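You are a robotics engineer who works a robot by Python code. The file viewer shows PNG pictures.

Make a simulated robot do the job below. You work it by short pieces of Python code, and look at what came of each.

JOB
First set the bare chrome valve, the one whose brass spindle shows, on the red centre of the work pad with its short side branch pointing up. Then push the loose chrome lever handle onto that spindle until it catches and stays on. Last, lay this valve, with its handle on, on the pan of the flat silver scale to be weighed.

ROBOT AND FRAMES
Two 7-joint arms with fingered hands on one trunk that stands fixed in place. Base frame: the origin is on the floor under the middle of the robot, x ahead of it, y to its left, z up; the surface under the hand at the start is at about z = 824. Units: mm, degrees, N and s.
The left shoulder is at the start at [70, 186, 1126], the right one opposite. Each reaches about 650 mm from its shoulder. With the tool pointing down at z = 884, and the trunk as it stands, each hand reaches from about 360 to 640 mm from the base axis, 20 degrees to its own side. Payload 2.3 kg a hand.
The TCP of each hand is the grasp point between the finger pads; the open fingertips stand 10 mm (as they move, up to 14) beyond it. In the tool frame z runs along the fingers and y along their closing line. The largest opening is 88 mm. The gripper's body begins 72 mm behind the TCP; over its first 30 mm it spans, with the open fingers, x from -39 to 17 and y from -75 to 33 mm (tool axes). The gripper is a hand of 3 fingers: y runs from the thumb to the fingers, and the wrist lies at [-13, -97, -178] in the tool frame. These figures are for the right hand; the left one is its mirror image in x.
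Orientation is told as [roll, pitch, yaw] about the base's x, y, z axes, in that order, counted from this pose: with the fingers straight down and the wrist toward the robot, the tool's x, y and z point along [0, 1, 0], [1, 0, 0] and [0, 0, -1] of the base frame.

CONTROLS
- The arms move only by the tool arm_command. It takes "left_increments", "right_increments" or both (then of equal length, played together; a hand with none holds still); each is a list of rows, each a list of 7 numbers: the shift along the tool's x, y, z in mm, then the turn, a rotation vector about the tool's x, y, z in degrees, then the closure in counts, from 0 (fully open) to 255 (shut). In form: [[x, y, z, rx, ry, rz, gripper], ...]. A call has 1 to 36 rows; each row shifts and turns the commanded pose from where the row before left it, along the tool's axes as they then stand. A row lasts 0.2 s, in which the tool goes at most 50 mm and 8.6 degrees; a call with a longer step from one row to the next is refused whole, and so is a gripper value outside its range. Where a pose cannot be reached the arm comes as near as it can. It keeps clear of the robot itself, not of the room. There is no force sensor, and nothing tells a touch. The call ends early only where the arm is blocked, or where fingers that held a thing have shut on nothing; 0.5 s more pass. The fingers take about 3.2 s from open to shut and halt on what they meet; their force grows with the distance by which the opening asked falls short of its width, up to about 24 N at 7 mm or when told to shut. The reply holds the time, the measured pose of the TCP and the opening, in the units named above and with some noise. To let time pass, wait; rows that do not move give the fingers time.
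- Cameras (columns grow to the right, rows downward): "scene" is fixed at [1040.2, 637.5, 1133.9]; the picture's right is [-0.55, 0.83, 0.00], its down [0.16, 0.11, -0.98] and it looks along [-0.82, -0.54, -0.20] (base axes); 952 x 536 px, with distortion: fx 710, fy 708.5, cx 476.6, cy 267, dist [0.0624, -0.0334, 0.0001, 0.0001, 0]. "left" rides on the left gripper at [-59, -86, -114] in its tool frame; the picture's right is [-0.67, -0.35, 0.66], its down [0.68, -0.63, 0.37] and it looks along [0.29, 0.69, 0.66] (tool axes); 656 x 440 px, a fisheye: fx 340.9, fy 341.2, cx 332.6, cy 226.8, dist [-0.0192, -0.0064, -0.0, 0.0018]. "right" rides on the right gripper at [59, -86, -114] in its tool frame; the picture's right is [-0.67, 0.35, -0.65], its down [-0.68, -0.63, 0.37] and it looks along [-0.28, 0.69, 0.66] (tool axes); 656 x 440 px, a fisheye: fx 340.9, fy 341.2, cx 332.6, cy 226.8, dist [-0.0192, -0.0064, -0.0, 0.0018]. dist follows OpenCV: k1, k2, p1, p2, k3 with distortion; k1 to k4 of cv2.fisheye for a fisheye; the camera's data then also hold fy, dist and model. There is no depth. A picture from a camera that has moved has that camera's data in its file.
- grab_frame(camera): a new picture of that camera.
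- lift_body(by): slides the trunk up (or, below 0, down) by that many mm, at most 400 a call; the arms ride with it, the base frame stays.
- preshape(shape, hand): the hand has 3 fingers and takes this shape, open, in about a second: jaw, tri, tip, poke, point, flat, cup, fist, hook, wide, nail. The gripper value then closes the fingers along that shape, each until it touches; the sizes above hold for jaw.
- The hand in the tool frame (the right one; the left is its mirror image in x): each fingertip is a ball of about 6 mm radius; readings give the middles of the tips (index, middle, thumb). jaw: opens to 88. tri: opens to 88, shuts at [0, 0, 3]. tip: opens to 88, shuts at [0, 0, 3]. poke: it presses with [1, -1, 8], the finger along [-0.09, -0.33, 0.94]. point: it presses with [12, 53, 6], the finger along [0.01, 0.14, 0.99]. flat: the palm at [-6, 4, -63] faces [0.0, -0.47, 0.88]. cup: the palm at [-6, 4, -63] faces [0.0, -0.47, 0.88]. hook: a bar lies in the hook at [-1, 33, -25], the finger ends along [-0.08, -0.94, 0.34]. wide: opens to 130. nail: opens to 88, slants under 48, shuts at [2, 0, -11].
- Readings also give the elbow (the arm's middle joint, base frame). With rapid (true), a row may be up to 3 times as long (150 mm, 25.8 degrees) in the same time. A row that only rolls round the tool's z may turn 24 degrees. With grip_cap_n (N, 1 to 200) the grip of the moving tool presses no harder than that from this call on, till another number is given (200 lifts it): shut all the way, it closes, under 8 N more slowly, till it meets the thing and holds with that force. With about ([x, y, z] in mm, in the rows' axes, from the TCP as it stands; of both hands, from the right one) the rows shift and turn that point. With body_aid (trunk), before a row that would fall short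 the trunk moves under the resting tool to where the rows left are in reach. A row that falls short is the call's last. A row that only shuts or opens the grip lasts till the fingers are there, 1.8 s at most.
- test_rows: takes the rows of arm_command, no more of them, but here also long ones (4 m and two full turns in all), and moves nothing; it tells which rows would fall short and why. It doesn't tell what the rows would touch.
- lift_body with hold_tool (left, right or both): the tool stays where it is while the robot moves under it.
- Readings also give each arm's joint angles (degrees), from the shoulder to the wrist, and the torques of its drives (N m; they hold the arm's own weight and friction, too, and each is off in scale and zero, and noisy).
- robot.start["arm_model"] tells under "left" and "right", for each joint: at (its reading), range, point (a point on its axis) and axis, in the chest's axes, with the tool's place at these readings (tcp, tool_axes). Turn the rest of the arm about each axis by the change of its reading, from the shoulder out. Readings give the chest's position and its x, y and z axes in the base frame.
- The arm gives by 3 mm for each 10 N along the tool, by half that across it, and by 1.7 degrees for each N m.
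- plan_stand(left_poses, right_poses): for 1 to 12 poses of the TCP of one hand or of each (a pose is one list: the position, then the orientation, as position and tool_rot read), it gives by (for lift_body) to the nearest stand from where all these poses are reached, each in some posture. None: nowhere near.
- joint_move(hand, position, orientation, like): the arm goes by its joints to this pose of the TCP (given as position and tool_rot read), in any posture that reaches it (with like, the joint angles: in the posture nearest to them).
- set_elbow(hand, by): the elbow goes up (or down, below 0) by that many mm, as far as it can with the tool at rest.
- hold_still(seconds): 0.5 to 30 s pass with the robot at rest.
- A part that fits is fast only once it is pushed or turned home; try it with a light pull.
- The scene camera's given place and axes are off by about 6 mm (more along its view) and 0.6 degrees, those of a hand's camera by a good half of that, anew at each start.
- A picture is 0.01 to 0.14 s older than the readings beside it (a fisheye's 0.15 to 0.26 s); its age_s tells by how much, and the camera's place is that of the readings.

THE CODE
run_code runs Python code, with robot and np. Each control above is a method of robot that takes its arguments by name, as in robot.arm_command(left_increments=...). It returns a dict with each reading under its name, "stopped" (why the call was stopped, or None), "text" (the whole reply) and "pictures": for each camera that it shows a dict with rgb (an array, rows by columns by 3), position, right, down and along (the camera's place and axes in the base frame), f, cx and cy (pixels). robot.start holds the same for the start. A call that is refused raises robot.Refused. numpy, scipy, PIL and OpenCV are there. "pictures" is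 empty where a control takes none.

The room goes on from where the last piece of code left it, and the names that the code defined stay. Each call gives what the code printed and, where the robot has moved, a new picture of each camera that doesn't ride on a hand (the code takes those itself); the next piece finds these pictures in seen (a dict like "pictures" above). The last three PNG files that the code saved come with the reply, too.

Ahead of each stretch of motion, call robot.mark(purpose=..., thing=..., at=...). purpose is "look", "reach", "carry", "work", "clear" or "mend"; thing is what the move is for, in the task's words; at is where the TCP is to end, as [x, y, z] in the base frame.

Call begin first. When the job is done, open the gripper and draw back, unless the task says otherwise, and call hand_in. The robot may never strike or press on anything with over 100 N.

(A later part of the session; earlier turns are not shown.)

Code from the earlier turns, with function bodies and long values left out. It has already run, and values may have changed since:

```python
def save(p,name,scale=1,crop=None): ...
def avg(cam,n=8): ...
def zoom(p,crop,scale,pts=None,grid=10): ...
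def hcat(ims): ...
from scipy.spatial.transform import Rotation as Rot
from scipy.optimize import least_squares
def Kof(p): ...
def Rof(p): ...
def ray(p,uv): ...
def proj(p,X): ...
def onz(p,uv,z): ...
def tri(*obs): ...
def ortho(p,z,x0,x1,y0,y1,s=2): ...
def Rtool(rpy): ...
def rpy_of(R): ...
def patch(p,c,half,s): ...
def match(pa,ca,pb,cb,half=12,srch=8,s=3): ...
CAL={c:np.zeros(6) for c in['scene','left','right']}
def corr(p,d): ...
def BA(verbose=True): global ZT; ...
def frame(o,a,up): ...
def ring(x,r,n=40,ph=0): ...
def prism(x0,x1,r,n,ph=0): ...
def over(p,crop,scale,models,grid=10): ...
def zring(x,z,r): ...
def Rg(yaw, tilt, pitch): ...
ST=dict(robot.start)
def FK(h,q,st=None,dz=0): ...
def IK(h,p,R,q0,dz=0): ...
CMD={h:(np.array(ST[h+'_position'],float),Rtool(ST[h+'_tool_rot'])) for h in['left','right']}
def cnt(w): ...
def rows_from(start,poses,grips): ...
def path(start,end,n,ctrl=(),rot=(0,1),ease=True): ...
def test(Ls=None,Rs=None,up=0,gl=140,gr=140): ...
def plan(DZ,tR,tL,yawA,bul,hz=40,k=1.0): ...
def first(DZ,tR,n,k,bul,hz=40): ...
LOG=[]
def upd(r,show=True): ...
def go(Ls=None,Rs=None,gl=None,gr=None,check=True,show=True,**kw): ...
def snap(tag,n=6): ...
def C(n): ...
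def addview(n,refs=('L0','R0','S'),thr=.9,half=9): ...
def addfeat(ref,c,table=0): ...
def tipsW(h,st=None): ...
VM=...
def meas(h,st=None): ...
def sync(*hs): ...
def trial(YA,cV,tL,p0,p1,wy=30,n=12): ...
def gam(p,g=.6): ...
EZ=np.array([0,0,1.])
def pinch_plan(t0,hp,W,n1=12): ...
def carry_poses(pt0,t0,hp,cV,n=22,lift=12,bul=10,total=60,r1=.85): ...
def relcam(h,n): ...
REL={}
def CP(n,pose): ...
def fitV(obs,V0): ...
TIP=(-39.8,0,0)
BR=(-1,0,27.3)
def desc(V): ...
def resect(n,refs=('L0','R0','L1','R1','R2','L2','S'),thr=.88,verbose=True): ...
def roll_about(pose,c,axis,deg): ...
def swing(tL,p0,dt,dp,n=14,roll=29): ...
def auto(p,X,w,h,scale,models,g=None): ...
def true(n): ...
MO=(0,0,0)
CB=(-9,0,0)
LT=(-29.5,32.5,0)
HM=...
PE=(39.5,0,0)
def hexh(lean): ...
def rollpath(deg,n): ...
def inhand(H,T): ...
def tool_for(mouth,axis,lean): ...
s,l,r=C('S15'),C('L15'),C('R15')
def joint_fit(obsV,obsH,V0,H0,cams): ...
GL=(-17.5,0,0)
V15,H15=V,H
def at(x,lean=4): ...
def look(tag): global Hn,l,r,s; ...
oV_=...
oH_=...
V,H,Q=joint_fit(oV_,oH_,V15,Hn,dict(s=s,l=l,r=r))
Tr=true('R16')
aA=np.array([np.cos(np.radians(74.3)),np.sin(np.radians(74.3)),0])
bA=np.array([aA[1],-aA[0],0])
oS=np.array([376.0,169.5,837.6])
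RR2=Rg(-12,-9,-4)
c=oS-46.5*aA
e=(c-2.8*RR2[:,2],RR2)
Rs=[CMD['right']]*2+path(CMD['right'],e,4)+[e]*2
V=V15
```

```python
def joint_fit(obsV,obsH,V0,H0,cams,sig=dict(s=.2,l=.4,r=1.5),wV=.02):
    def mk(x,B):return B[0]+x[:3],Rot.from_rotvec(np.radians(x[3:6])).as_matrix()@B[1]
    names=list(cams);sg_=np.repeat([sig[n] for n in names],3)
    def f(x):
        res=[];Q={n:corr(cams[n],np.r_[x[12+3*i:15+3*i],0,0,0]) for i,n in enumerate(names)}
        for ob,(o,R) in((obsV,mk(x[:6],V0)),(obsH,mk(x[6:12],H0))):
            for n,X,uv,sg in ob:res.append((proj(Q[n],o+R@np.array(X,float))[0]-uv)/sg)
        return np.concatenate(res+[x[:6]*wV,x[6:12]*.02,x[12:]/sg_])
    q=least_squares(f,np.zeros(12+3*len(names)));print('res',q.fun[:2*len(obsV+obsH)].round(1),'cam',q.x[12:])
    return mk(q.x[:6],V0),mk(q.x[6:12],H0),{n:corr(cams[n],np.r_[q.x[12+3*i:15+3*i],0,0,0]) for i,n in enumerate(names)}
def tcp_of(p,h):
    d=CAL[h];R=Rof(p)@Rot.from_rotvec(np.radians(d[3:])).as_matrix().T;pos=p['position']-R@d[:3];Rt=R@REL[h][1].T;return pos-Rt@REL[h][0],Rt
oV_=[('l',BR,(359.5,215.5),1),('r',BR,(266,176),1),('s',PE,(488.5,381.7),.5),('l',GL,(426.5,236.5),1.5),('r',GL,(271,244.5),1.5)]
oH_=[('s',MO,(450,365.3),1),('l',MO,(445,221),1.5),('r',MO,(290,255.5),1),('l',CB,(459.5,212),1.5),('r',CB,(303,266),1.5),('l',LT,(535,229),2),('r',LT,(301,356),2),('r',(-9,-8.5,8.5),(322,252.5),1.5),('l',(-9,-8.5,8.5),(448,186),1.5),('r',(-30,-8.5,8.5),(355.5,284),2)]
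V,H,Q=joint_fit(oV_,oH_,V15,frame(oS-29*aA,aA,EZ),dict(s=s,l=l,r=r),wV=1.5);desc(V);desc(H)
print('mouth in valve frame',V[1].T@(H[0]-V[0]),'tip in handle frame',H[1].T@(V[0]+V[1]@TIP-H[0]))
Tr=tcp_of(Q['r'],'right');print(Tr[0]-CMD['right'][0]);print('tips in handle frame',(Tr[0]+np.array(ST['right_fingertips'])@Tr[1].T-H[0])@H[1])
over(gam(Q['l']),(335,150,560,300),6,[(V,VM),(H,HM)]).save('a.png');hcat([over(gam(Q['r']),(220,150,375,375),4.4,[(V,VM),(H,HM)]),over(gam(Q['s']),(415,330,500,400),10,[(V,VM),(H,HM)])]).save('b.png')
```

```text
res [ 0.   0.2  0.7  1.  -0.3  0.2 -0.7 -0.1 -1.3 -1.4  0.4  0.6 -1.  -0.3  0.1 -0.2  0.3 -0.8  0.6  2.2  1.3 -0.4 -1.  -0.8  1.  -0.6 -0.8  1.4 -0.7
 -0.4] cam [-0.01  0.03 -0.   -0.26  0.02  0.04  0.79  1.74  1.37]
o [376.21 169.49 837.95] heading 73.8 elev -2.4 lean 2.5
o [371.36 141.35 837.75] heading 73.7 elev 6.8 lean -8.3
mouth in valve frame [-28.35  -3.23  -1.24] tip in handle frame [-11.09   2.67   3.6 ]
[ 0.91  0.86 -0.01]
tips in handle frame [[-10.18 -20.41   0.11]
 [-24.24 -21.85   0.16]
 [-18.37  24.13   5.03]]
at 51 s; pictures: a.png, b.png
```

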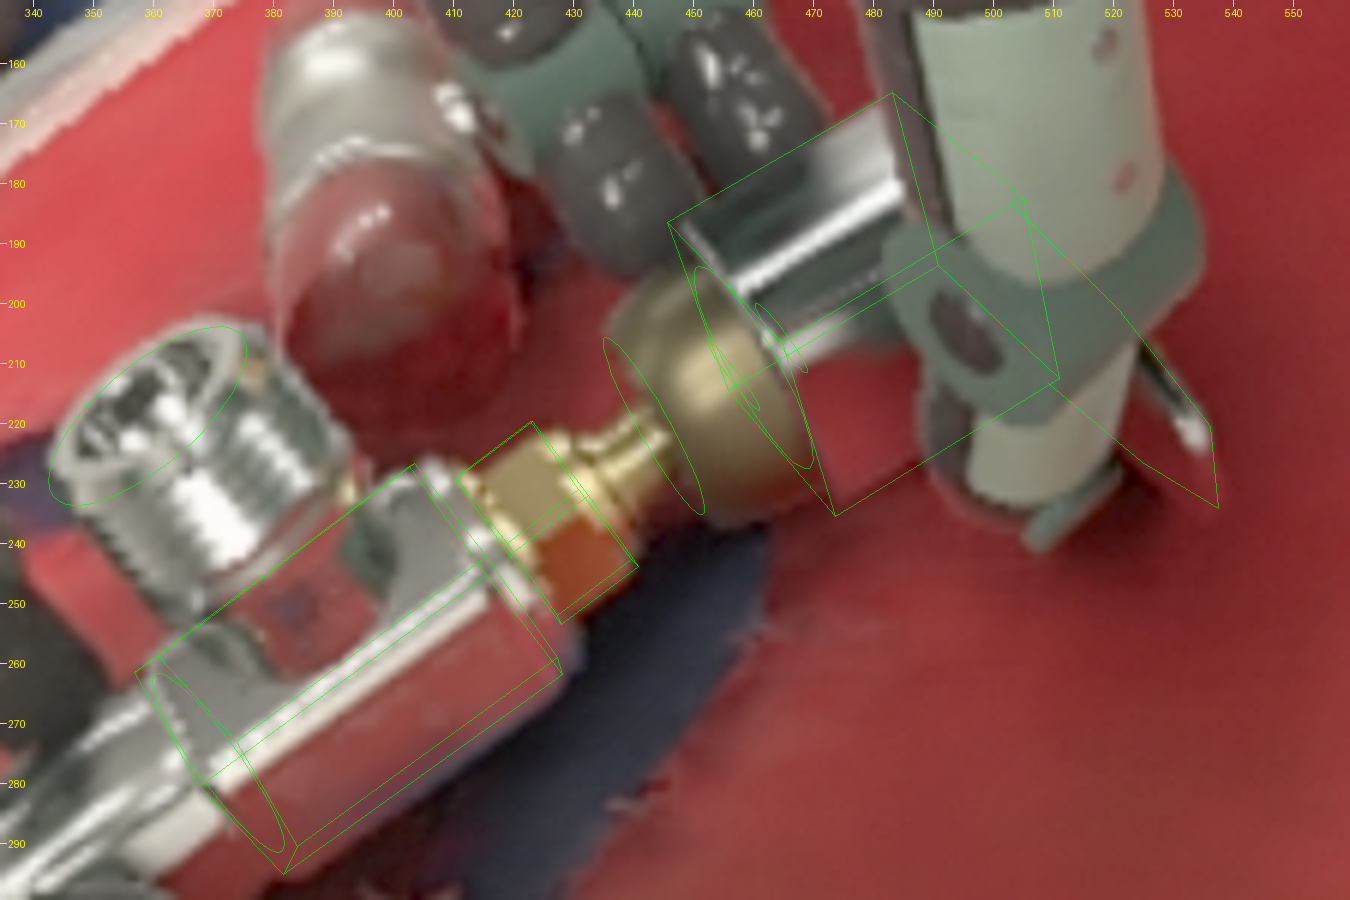

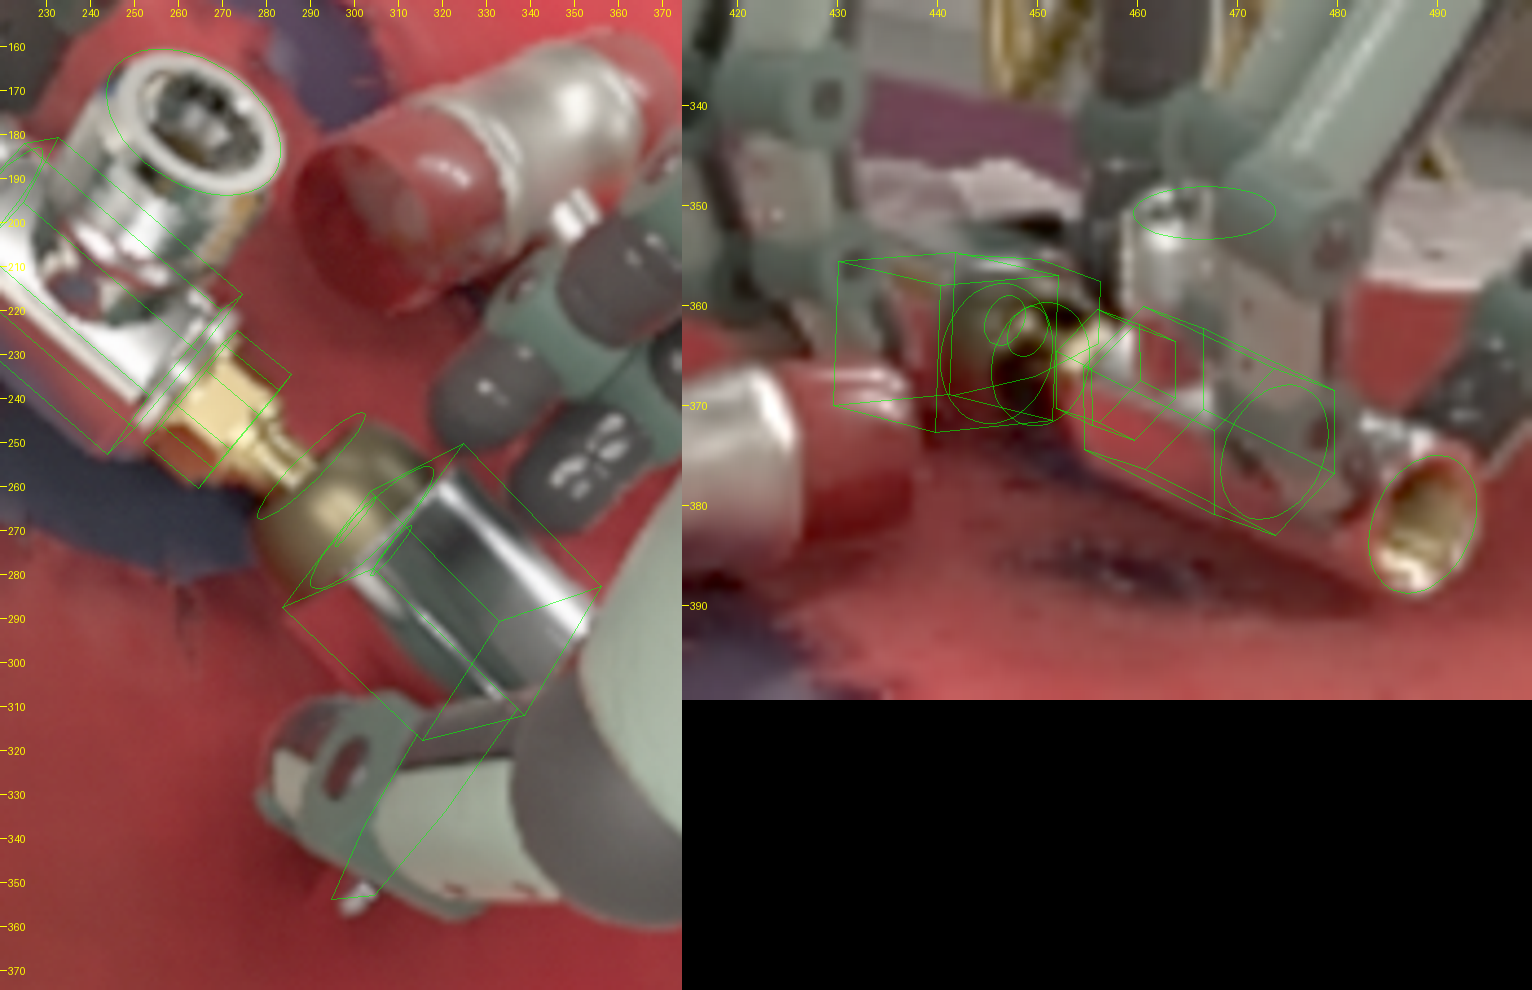

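```python
CMD['right']=(CMD['right'][0]+[.7,.6,0],CMD['right'][1])
RR2=Rg(-13.5,-8,-4)
c=CMD['right'][0]+2.8*CMD['right'][1][:,2]-2.2*aA-1.7*EZ+0.8*bA;e=(c-2.8*RR2[:,2],RR2)
robot.mark(purpose='mend',thing='lever handle, gripped anew by its flat hub',at=[float(v) for v in e[0]])
go(None,[e]*6,None,[cnt(30),cnt(26),255,255,255,255],grip_cap_n=12)
look('18')
zoom(gam(l,.5),(395,150,550,270),8).save('a.png');hcat([zoom(gam(r,.5),(240,155,365,370),5),zoom(gam(s,.5),(420,335,475,385),15)]).save('b.png')
```

```text
t 53.1 stopped None chest [3.7, 3.1, 1072.5]
left [380.5, 197.3, 841.2] [-12.2, -20.5, -13.1] w 17.3 err [3.22 1.01 1.29] [0.94 3.86 0.03] 
   q [5.2, 83.5, 146.6, 132.9, -164.7, -27.3, 73.0] tq [2.0, 3.5, 1.65, 1.09, 0.03, 0.09, -0.02] 
   tips [[-5.5, 13.5, 2.7], [8.8, 15.3, 3.6], [0.0, -10.7, 1.1]]
right [363.1, 123.1, 839.7] [8.3, -4.1, -13.7] w 18.5 err [-0.91  0.43  0.63] [ 0.27 -0.17 -0.18] 
   q [91.3, -18.5, 72.7, 88.4, -127.1, -89.5, 129.0] tq [4.96, -0.3, 2.43, -0.29, -0.37, -0.17, 0.04] 
   tips [[3.6, 14.8, 3.3], [-9.6, 14.4, 3.6], [-0.3, -13.5, 2.5]]
{"right joints allow a turn about the tool's z of": [10.0, -150.0]}
L18 5 [-0.18 -0.44  0.4  -0.08 -0.11 -0.07] rms px 0.873645928272194
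R18 no marks
[ 1.98 -0.79  1.52] [-0.06  1.41 -0.71]
at 53 s; pictures: scene, a.png, b.png
```

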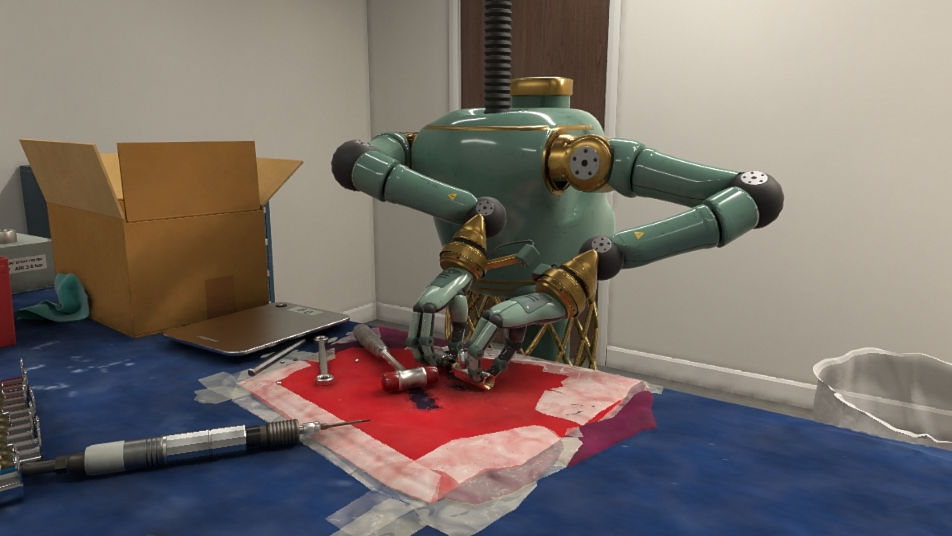

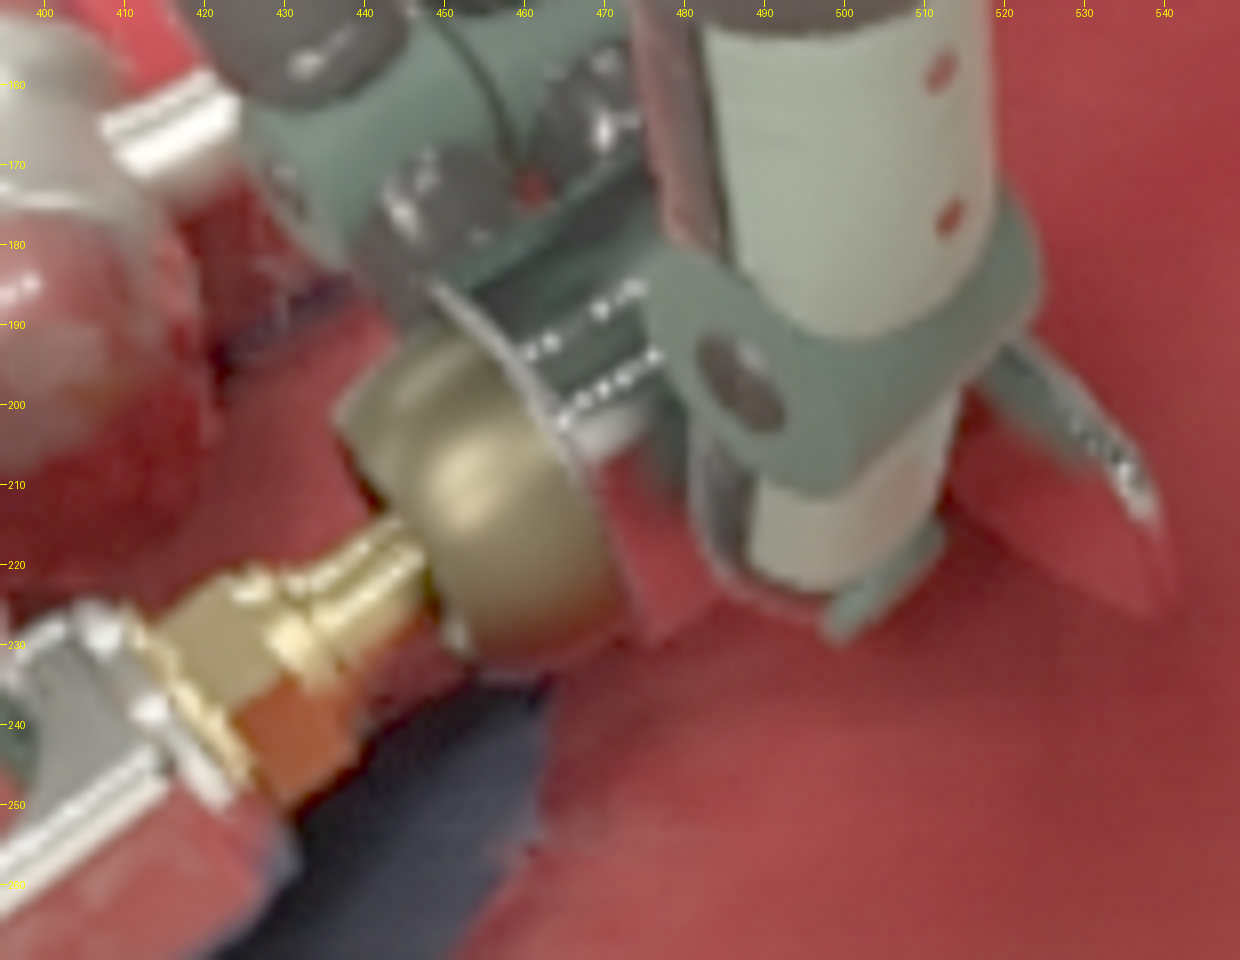

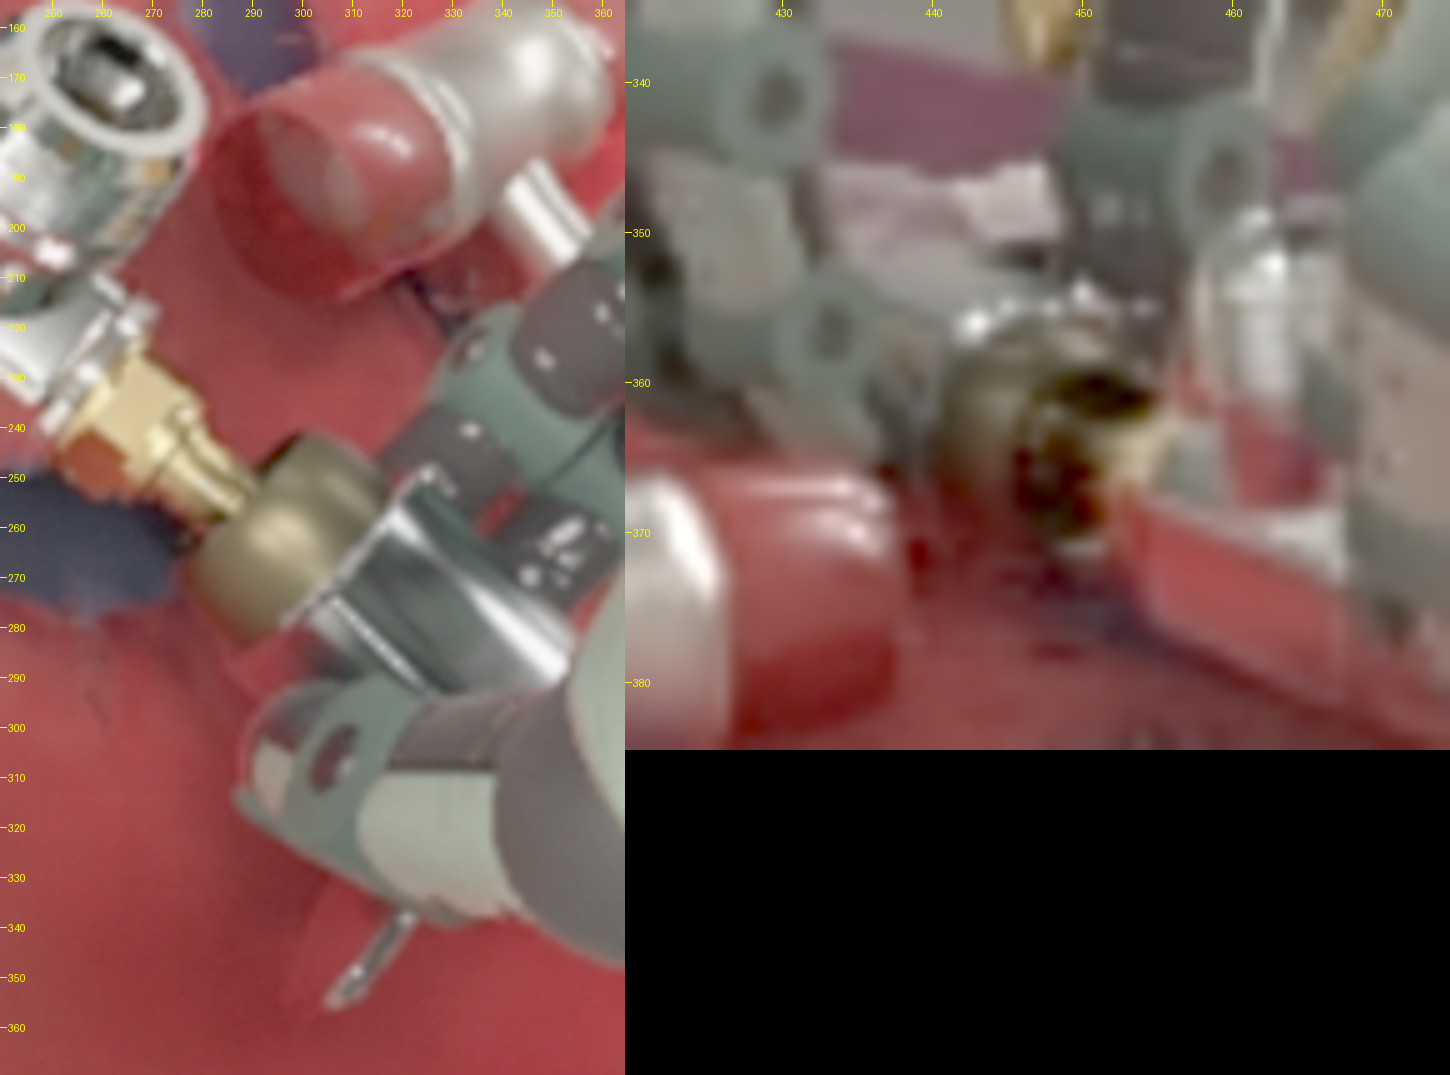

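```python
oV_=[('r',BR,(263,170),1),('s',PE,(488.5,381.7),.7),('l',GL,(425.5,235),1.5),('r',GL,(266,240.5),1.5),('l',(-27,0,0),(441.5,222),1),('r',(-27,0,0),(283,253),1)]
oH_=[('s',MO,(450,365),.6),('l',MO,(445,217.5),.8),('r',MO,(288.3,253.5),.8),('l',CB,(461,210),1.2),('r',CB,(302,266.5),1.2),('l',LT,(540,221),2),('r',LT,(303,357),2),('r',(-9,-8.5,8.5),(324,249),1.5),('l',(-9,-8.5,8.5),(448,185),1.5),('r',(-30,-8.5,8.5),(357,283),2),('s',(-9,-8.5,8.5),(441,356.5),1),('s',(-30,-8.5,8.5),(432,351.8),1.5)]
V,H,Q=joint_fit(oV_,oH_,V15,frame(oS-29*aA,aA,EZ),dict(s=s,l=l,r=r),wV=1.);desc(V);desc(H)
print('mouth in valve frame',V[1].T@(H[0]-V[0]),'tip in handle frame',H[1].T@(V[0]+V[1]@TIP-H[0]))
Tr=tcp_of(Q['r'],'right');print(Tr[0]-CMD['right'][0]);print('tips in handle frame',(Tr[0]+np.array(ST['right_fingertips'])@Tr[1].T-H[0])@H[1])
AX=[np.array([[x,0,0] for x in np.linspace(-70,40,12)])]
over(gam(Q['l']),(305,150,560,320),5.5,[(V,VM+AX),(H,HM)]).save('a.png');hcat([over(gam(Q['r']),(170,140,375,375),4,[(V,VM+AX),(H,HM)]),over(gam(Q['s']),(415,330,500,400),9,[(V,VM),(H,HM)])]).save('b.png')
```

```text
res [-0.1  0.8 -0.4 -0.2 -0.3  0.1 -0.3 -1.3  0.5  0.2  0.  -0.4  0.9 -0.6 -0.1  0.8  0.4  0.2  0.4 -1.8  1.2  1.2 -0.7  0.4 -0.7 -0.5 -0.6 -0.3 -0.4
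  0.3 -0.4 -1.  -0.   0.6 -0.4  1.3] cam [ 0.02  0.01  0.   -0.07  0.09  0.05  1.33  0.2   1.62]
o [376.14 169.36 838.33] heading 73.7 elev -2.6 lean 2.9
o [370.01 140.64 838.88] heading 71.7 elev 3.4 lean -5.2
mouth in valve frame [-29.28  -2.19  -0.66] tip in handle frame [-10.45   1.61   2.01]
[ 1.06 -0.34 -1.1 ]
tips in handle frame [[-13.8  -15.41  -3.21]
 [-26.91 -16.1   -4.76]
 [-20.18  12.43  -2.07]]
at 53 s; pictures: a.png, b.png
```

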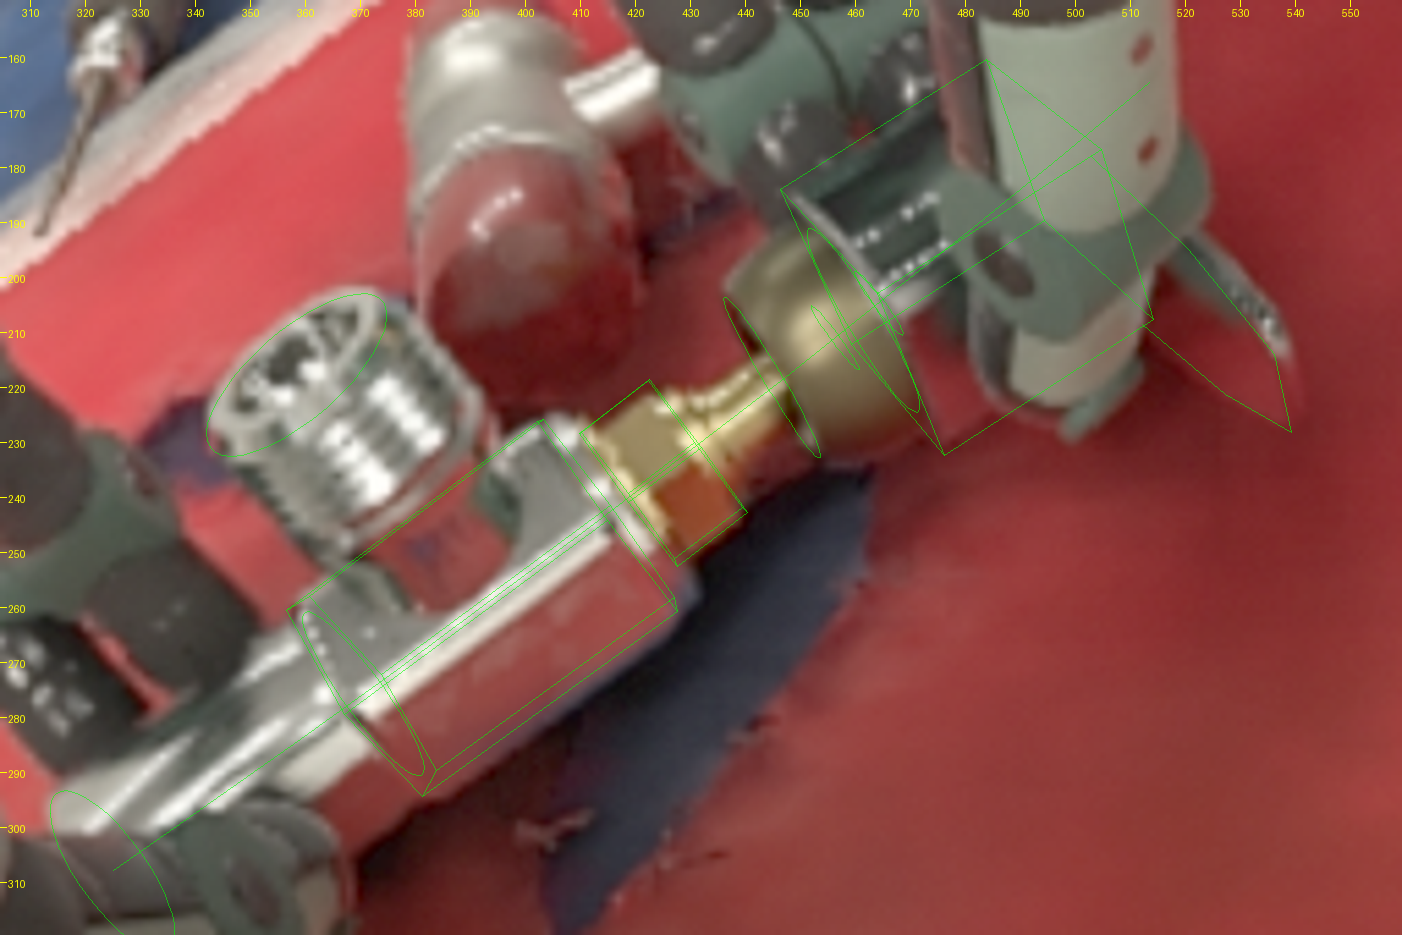

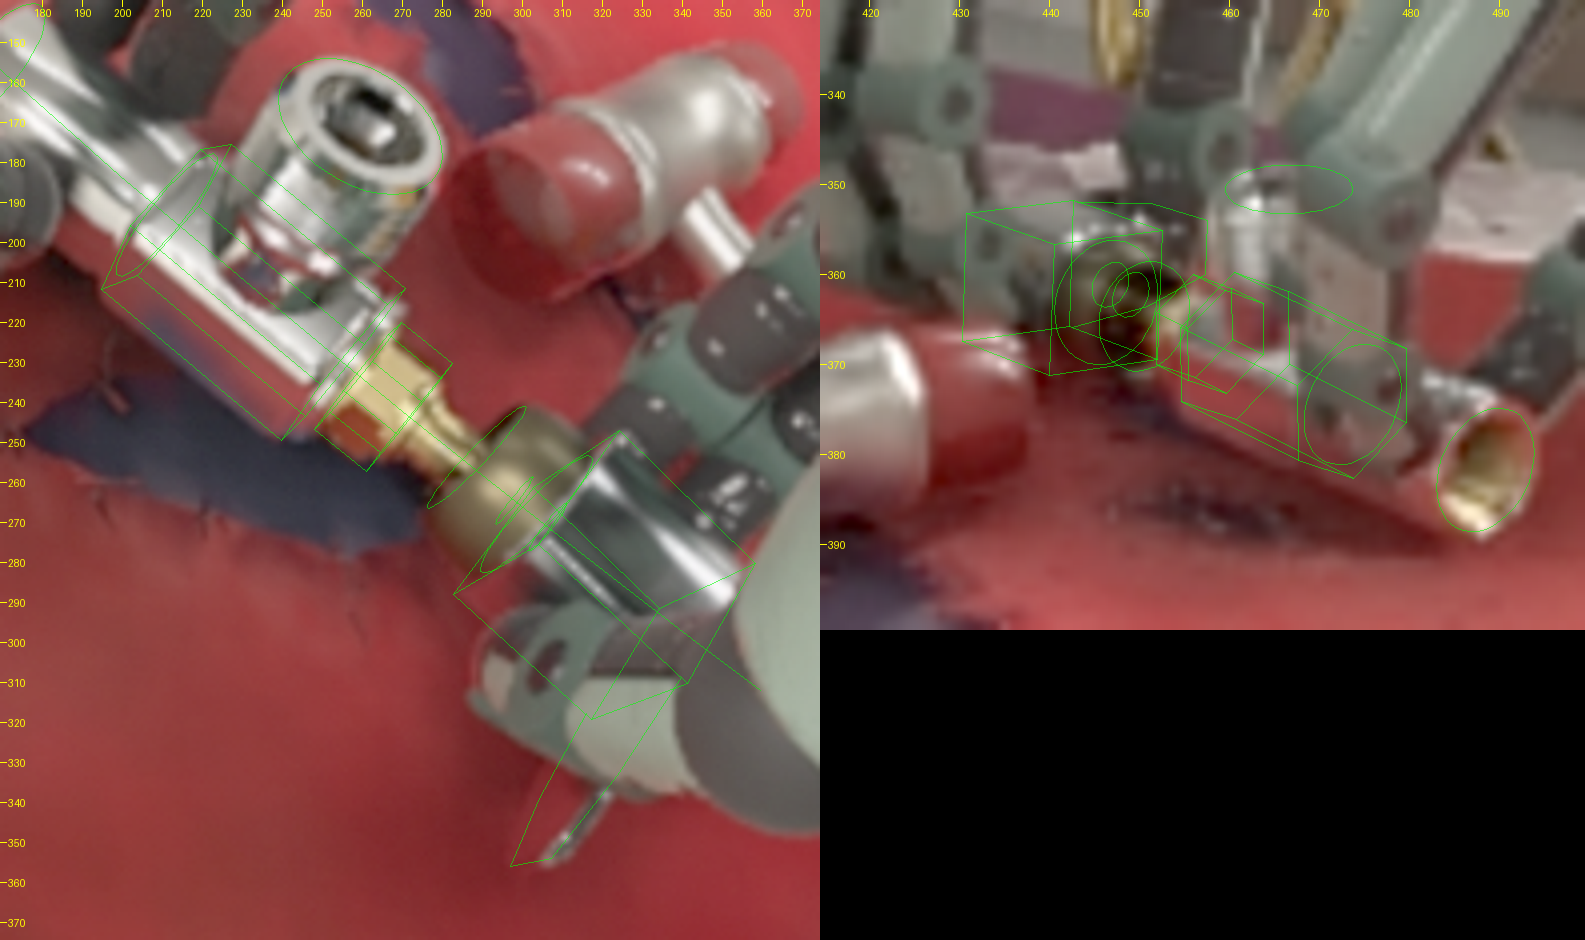

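```python
HH=inhand(H,CMD['right']);aS=V[1][:,0].copy();oS=V[0].copy();V18,H18=V,H
aH=aS+[0,0,.03];aH/=np.linalg.norm(aH)
tipW=oS-39.8*aS
def at(x,lean=-4):return tool_for(tipW+(x+39.8)*aH,aH,lean)
Rs=path(CMD['right'],at(-29.5),3,ease=False)+[at(x) for x in np.arange(-28,-20,1.5)]
print(rpy_of(Rs[-1][1]),Rs[2][0]-CMD['right'][0],test(None,Rs+[at(x) for x in np.arange(-19,-5,1.5)],gr=255))
robot.mark(purpose='work',thing='push the lever handle onto the brass spindle',at=[float(v) for v in at(-14)[0]])
go(None,Rs+Rs[-1:]*2)
look('19')
```

```text
[  3.9   -2.4  -11.22] [-1.44  0.29  2.48] every row is in reach
t 55.4 stopped None chest [4.0, 3.7, 1072.5]
left [380.7, 197.2, 841.1] [-12.2, -20.5, -13.1] w 17.2 err [3.42 0.91 1.19] [0.94 3.86 0.03] 
   q [5.2, 83.5, 146.6, 132.9, -164.8, -27.3, 73.0] tq [1.87, 3.49, 1.73, 1.07, -0.02, 0.08, -0.01] 
   tips [[-5.5, 13.5, 2.7], [8.8, 15.3, 3.6], [0.0, -10.7, 1.1]]
right [364.1, 131.1, 841.6] [3.9, -2.2, -11.3] w 17.7 err [-1.   -0.5   0.19] [ 0.04  0.19 -0.08] 
   q [92.0, -22.0, 73.8, 80.9, -122.7, -88.4, 120.6] tq [5.03, -0.3, 2.5, -0.27, -0.38, -0.09, 0.06] 
   tips [[4.4, 14.2, 3.5], [-9.2, 14.5, 2.7], [-0.2, -15.1, 1.7]]
{"right joints allow a turn about the tool's z of": [0.0, -80.0]}
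L19 8 [-0.29 -0.51  0.34 -0.09 -0.08 -0.06] rms px 0.69862564696848
R19 no marks
[ 2.04 -0.85  1.48] [ 0.38  0.62 -0.48]
at 55 s; pictures: scene, a.png, b.png
```

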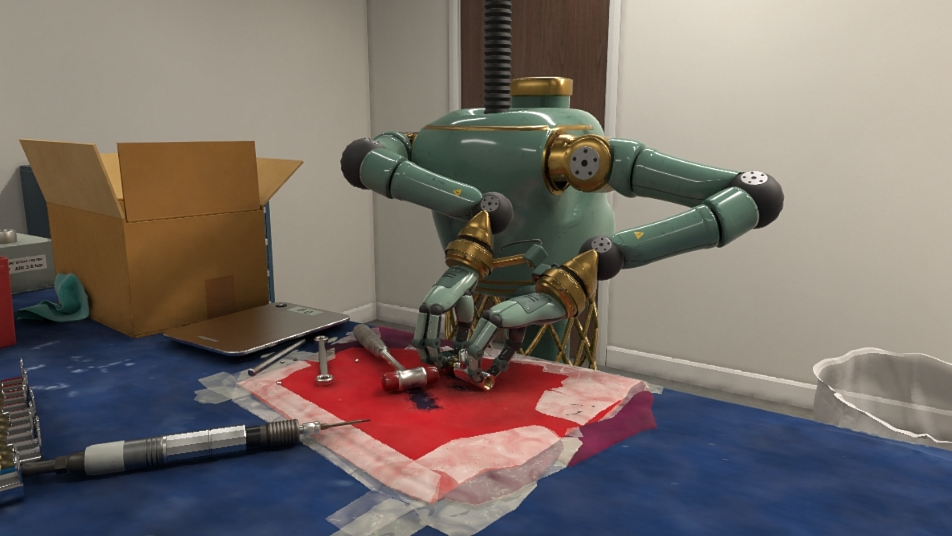

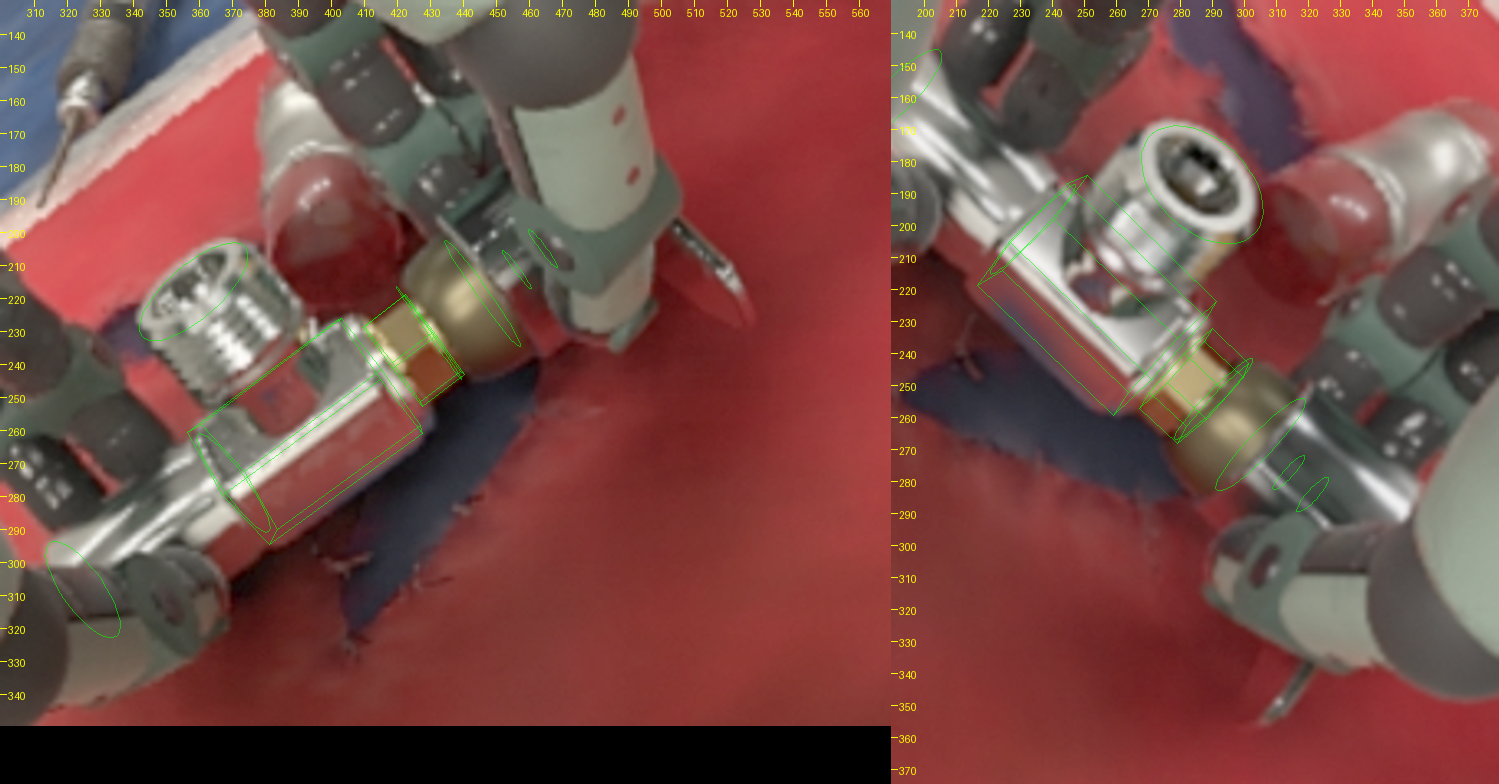

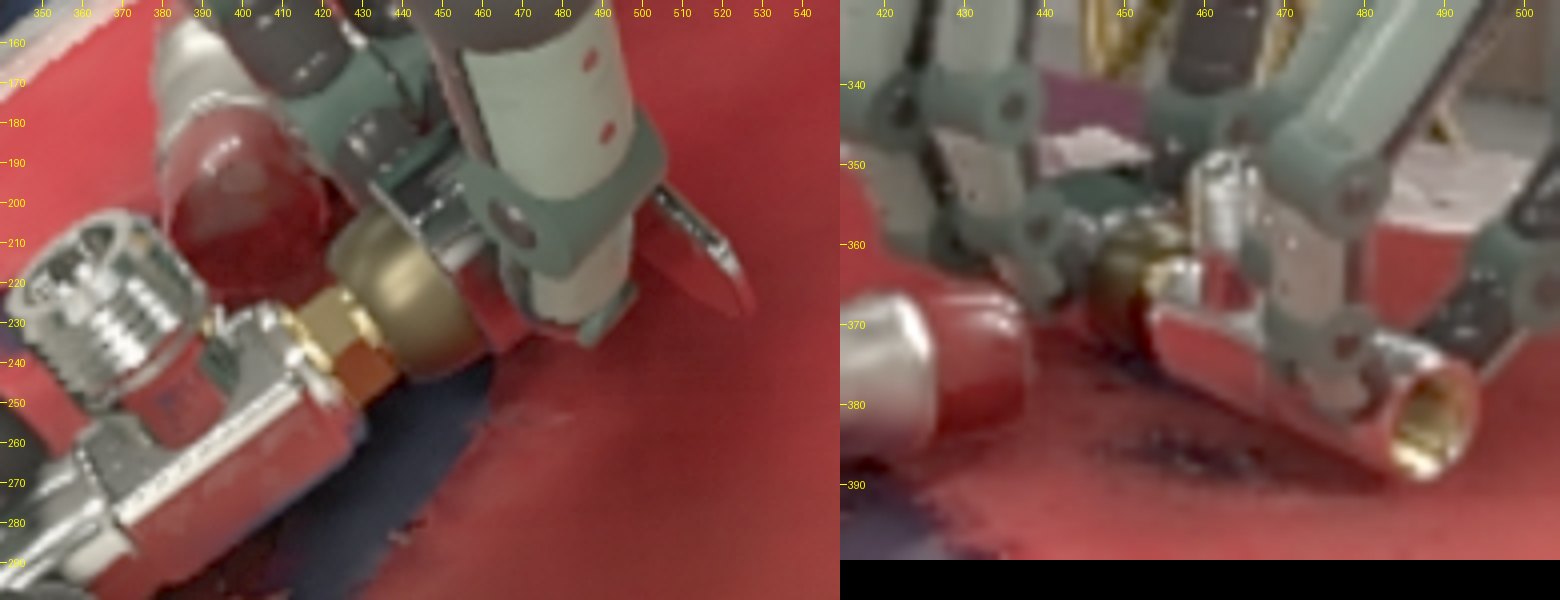

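```python
Rs=[at(x) for x in np.arange(-19.5,-14,1.)]
go(None,Rs+Rs[-1:]*2)
look('20')
hcat([zoom(gam(C(n)),(335,180,480,300),5.2) for n in('L19','L20')]).save('c.png')
```

```text
t 57.1 stopped None chest [3.8, 3.3, 1069.9]
left [381.5, 196.5, 842.1] [-12.1, -20.5, -13.1] w 17.2 err [4.22 0.21 2.19] [1.03 3.84 0.07] 
   q [5.3, 83.9, 146.7, 132.9, -164.4, -27.1, 73.1] tq [1.99, 2.47, 1.45, 2.12, 0.19, 0.52, 0.05] 
   tips [[-4.3, 13.0, 2.2], [8.8, 15.3, 3.6], [0.7, -11.3, 1.4]]
right [366.8, 134.5, 841.3] [3.8, -2.3, -11.5] w 17.3 err [ 0.02 -2.86 -0.02] [-0.08  0.11 -0.28] 
   q [90.7, -23.1, 75.0, 78.2, -123.7, -89.0, 118.7] tq [5.26, -0.94, 3.23, 0.0, -0.87, 0.72, 0.2] 
   tips [[4.4, 14.2, 3.5], [-9.2, 14.5, 2.7], [-0.8, -15.3, 1.7]]
{"right joints allow a turn about the tool's z of": [0.0, -80.0]}
L20 9 [-0.52 -0.18  0.04 -0.03 -0.04 -0.04] rms px 0.6592506564999091
R20 no marks
[ 2.3  -0.22  1.66] [ 0.25 -0.46 -1.33]
at 57 s; pictures: scene, a.png, b.png, c.png
```

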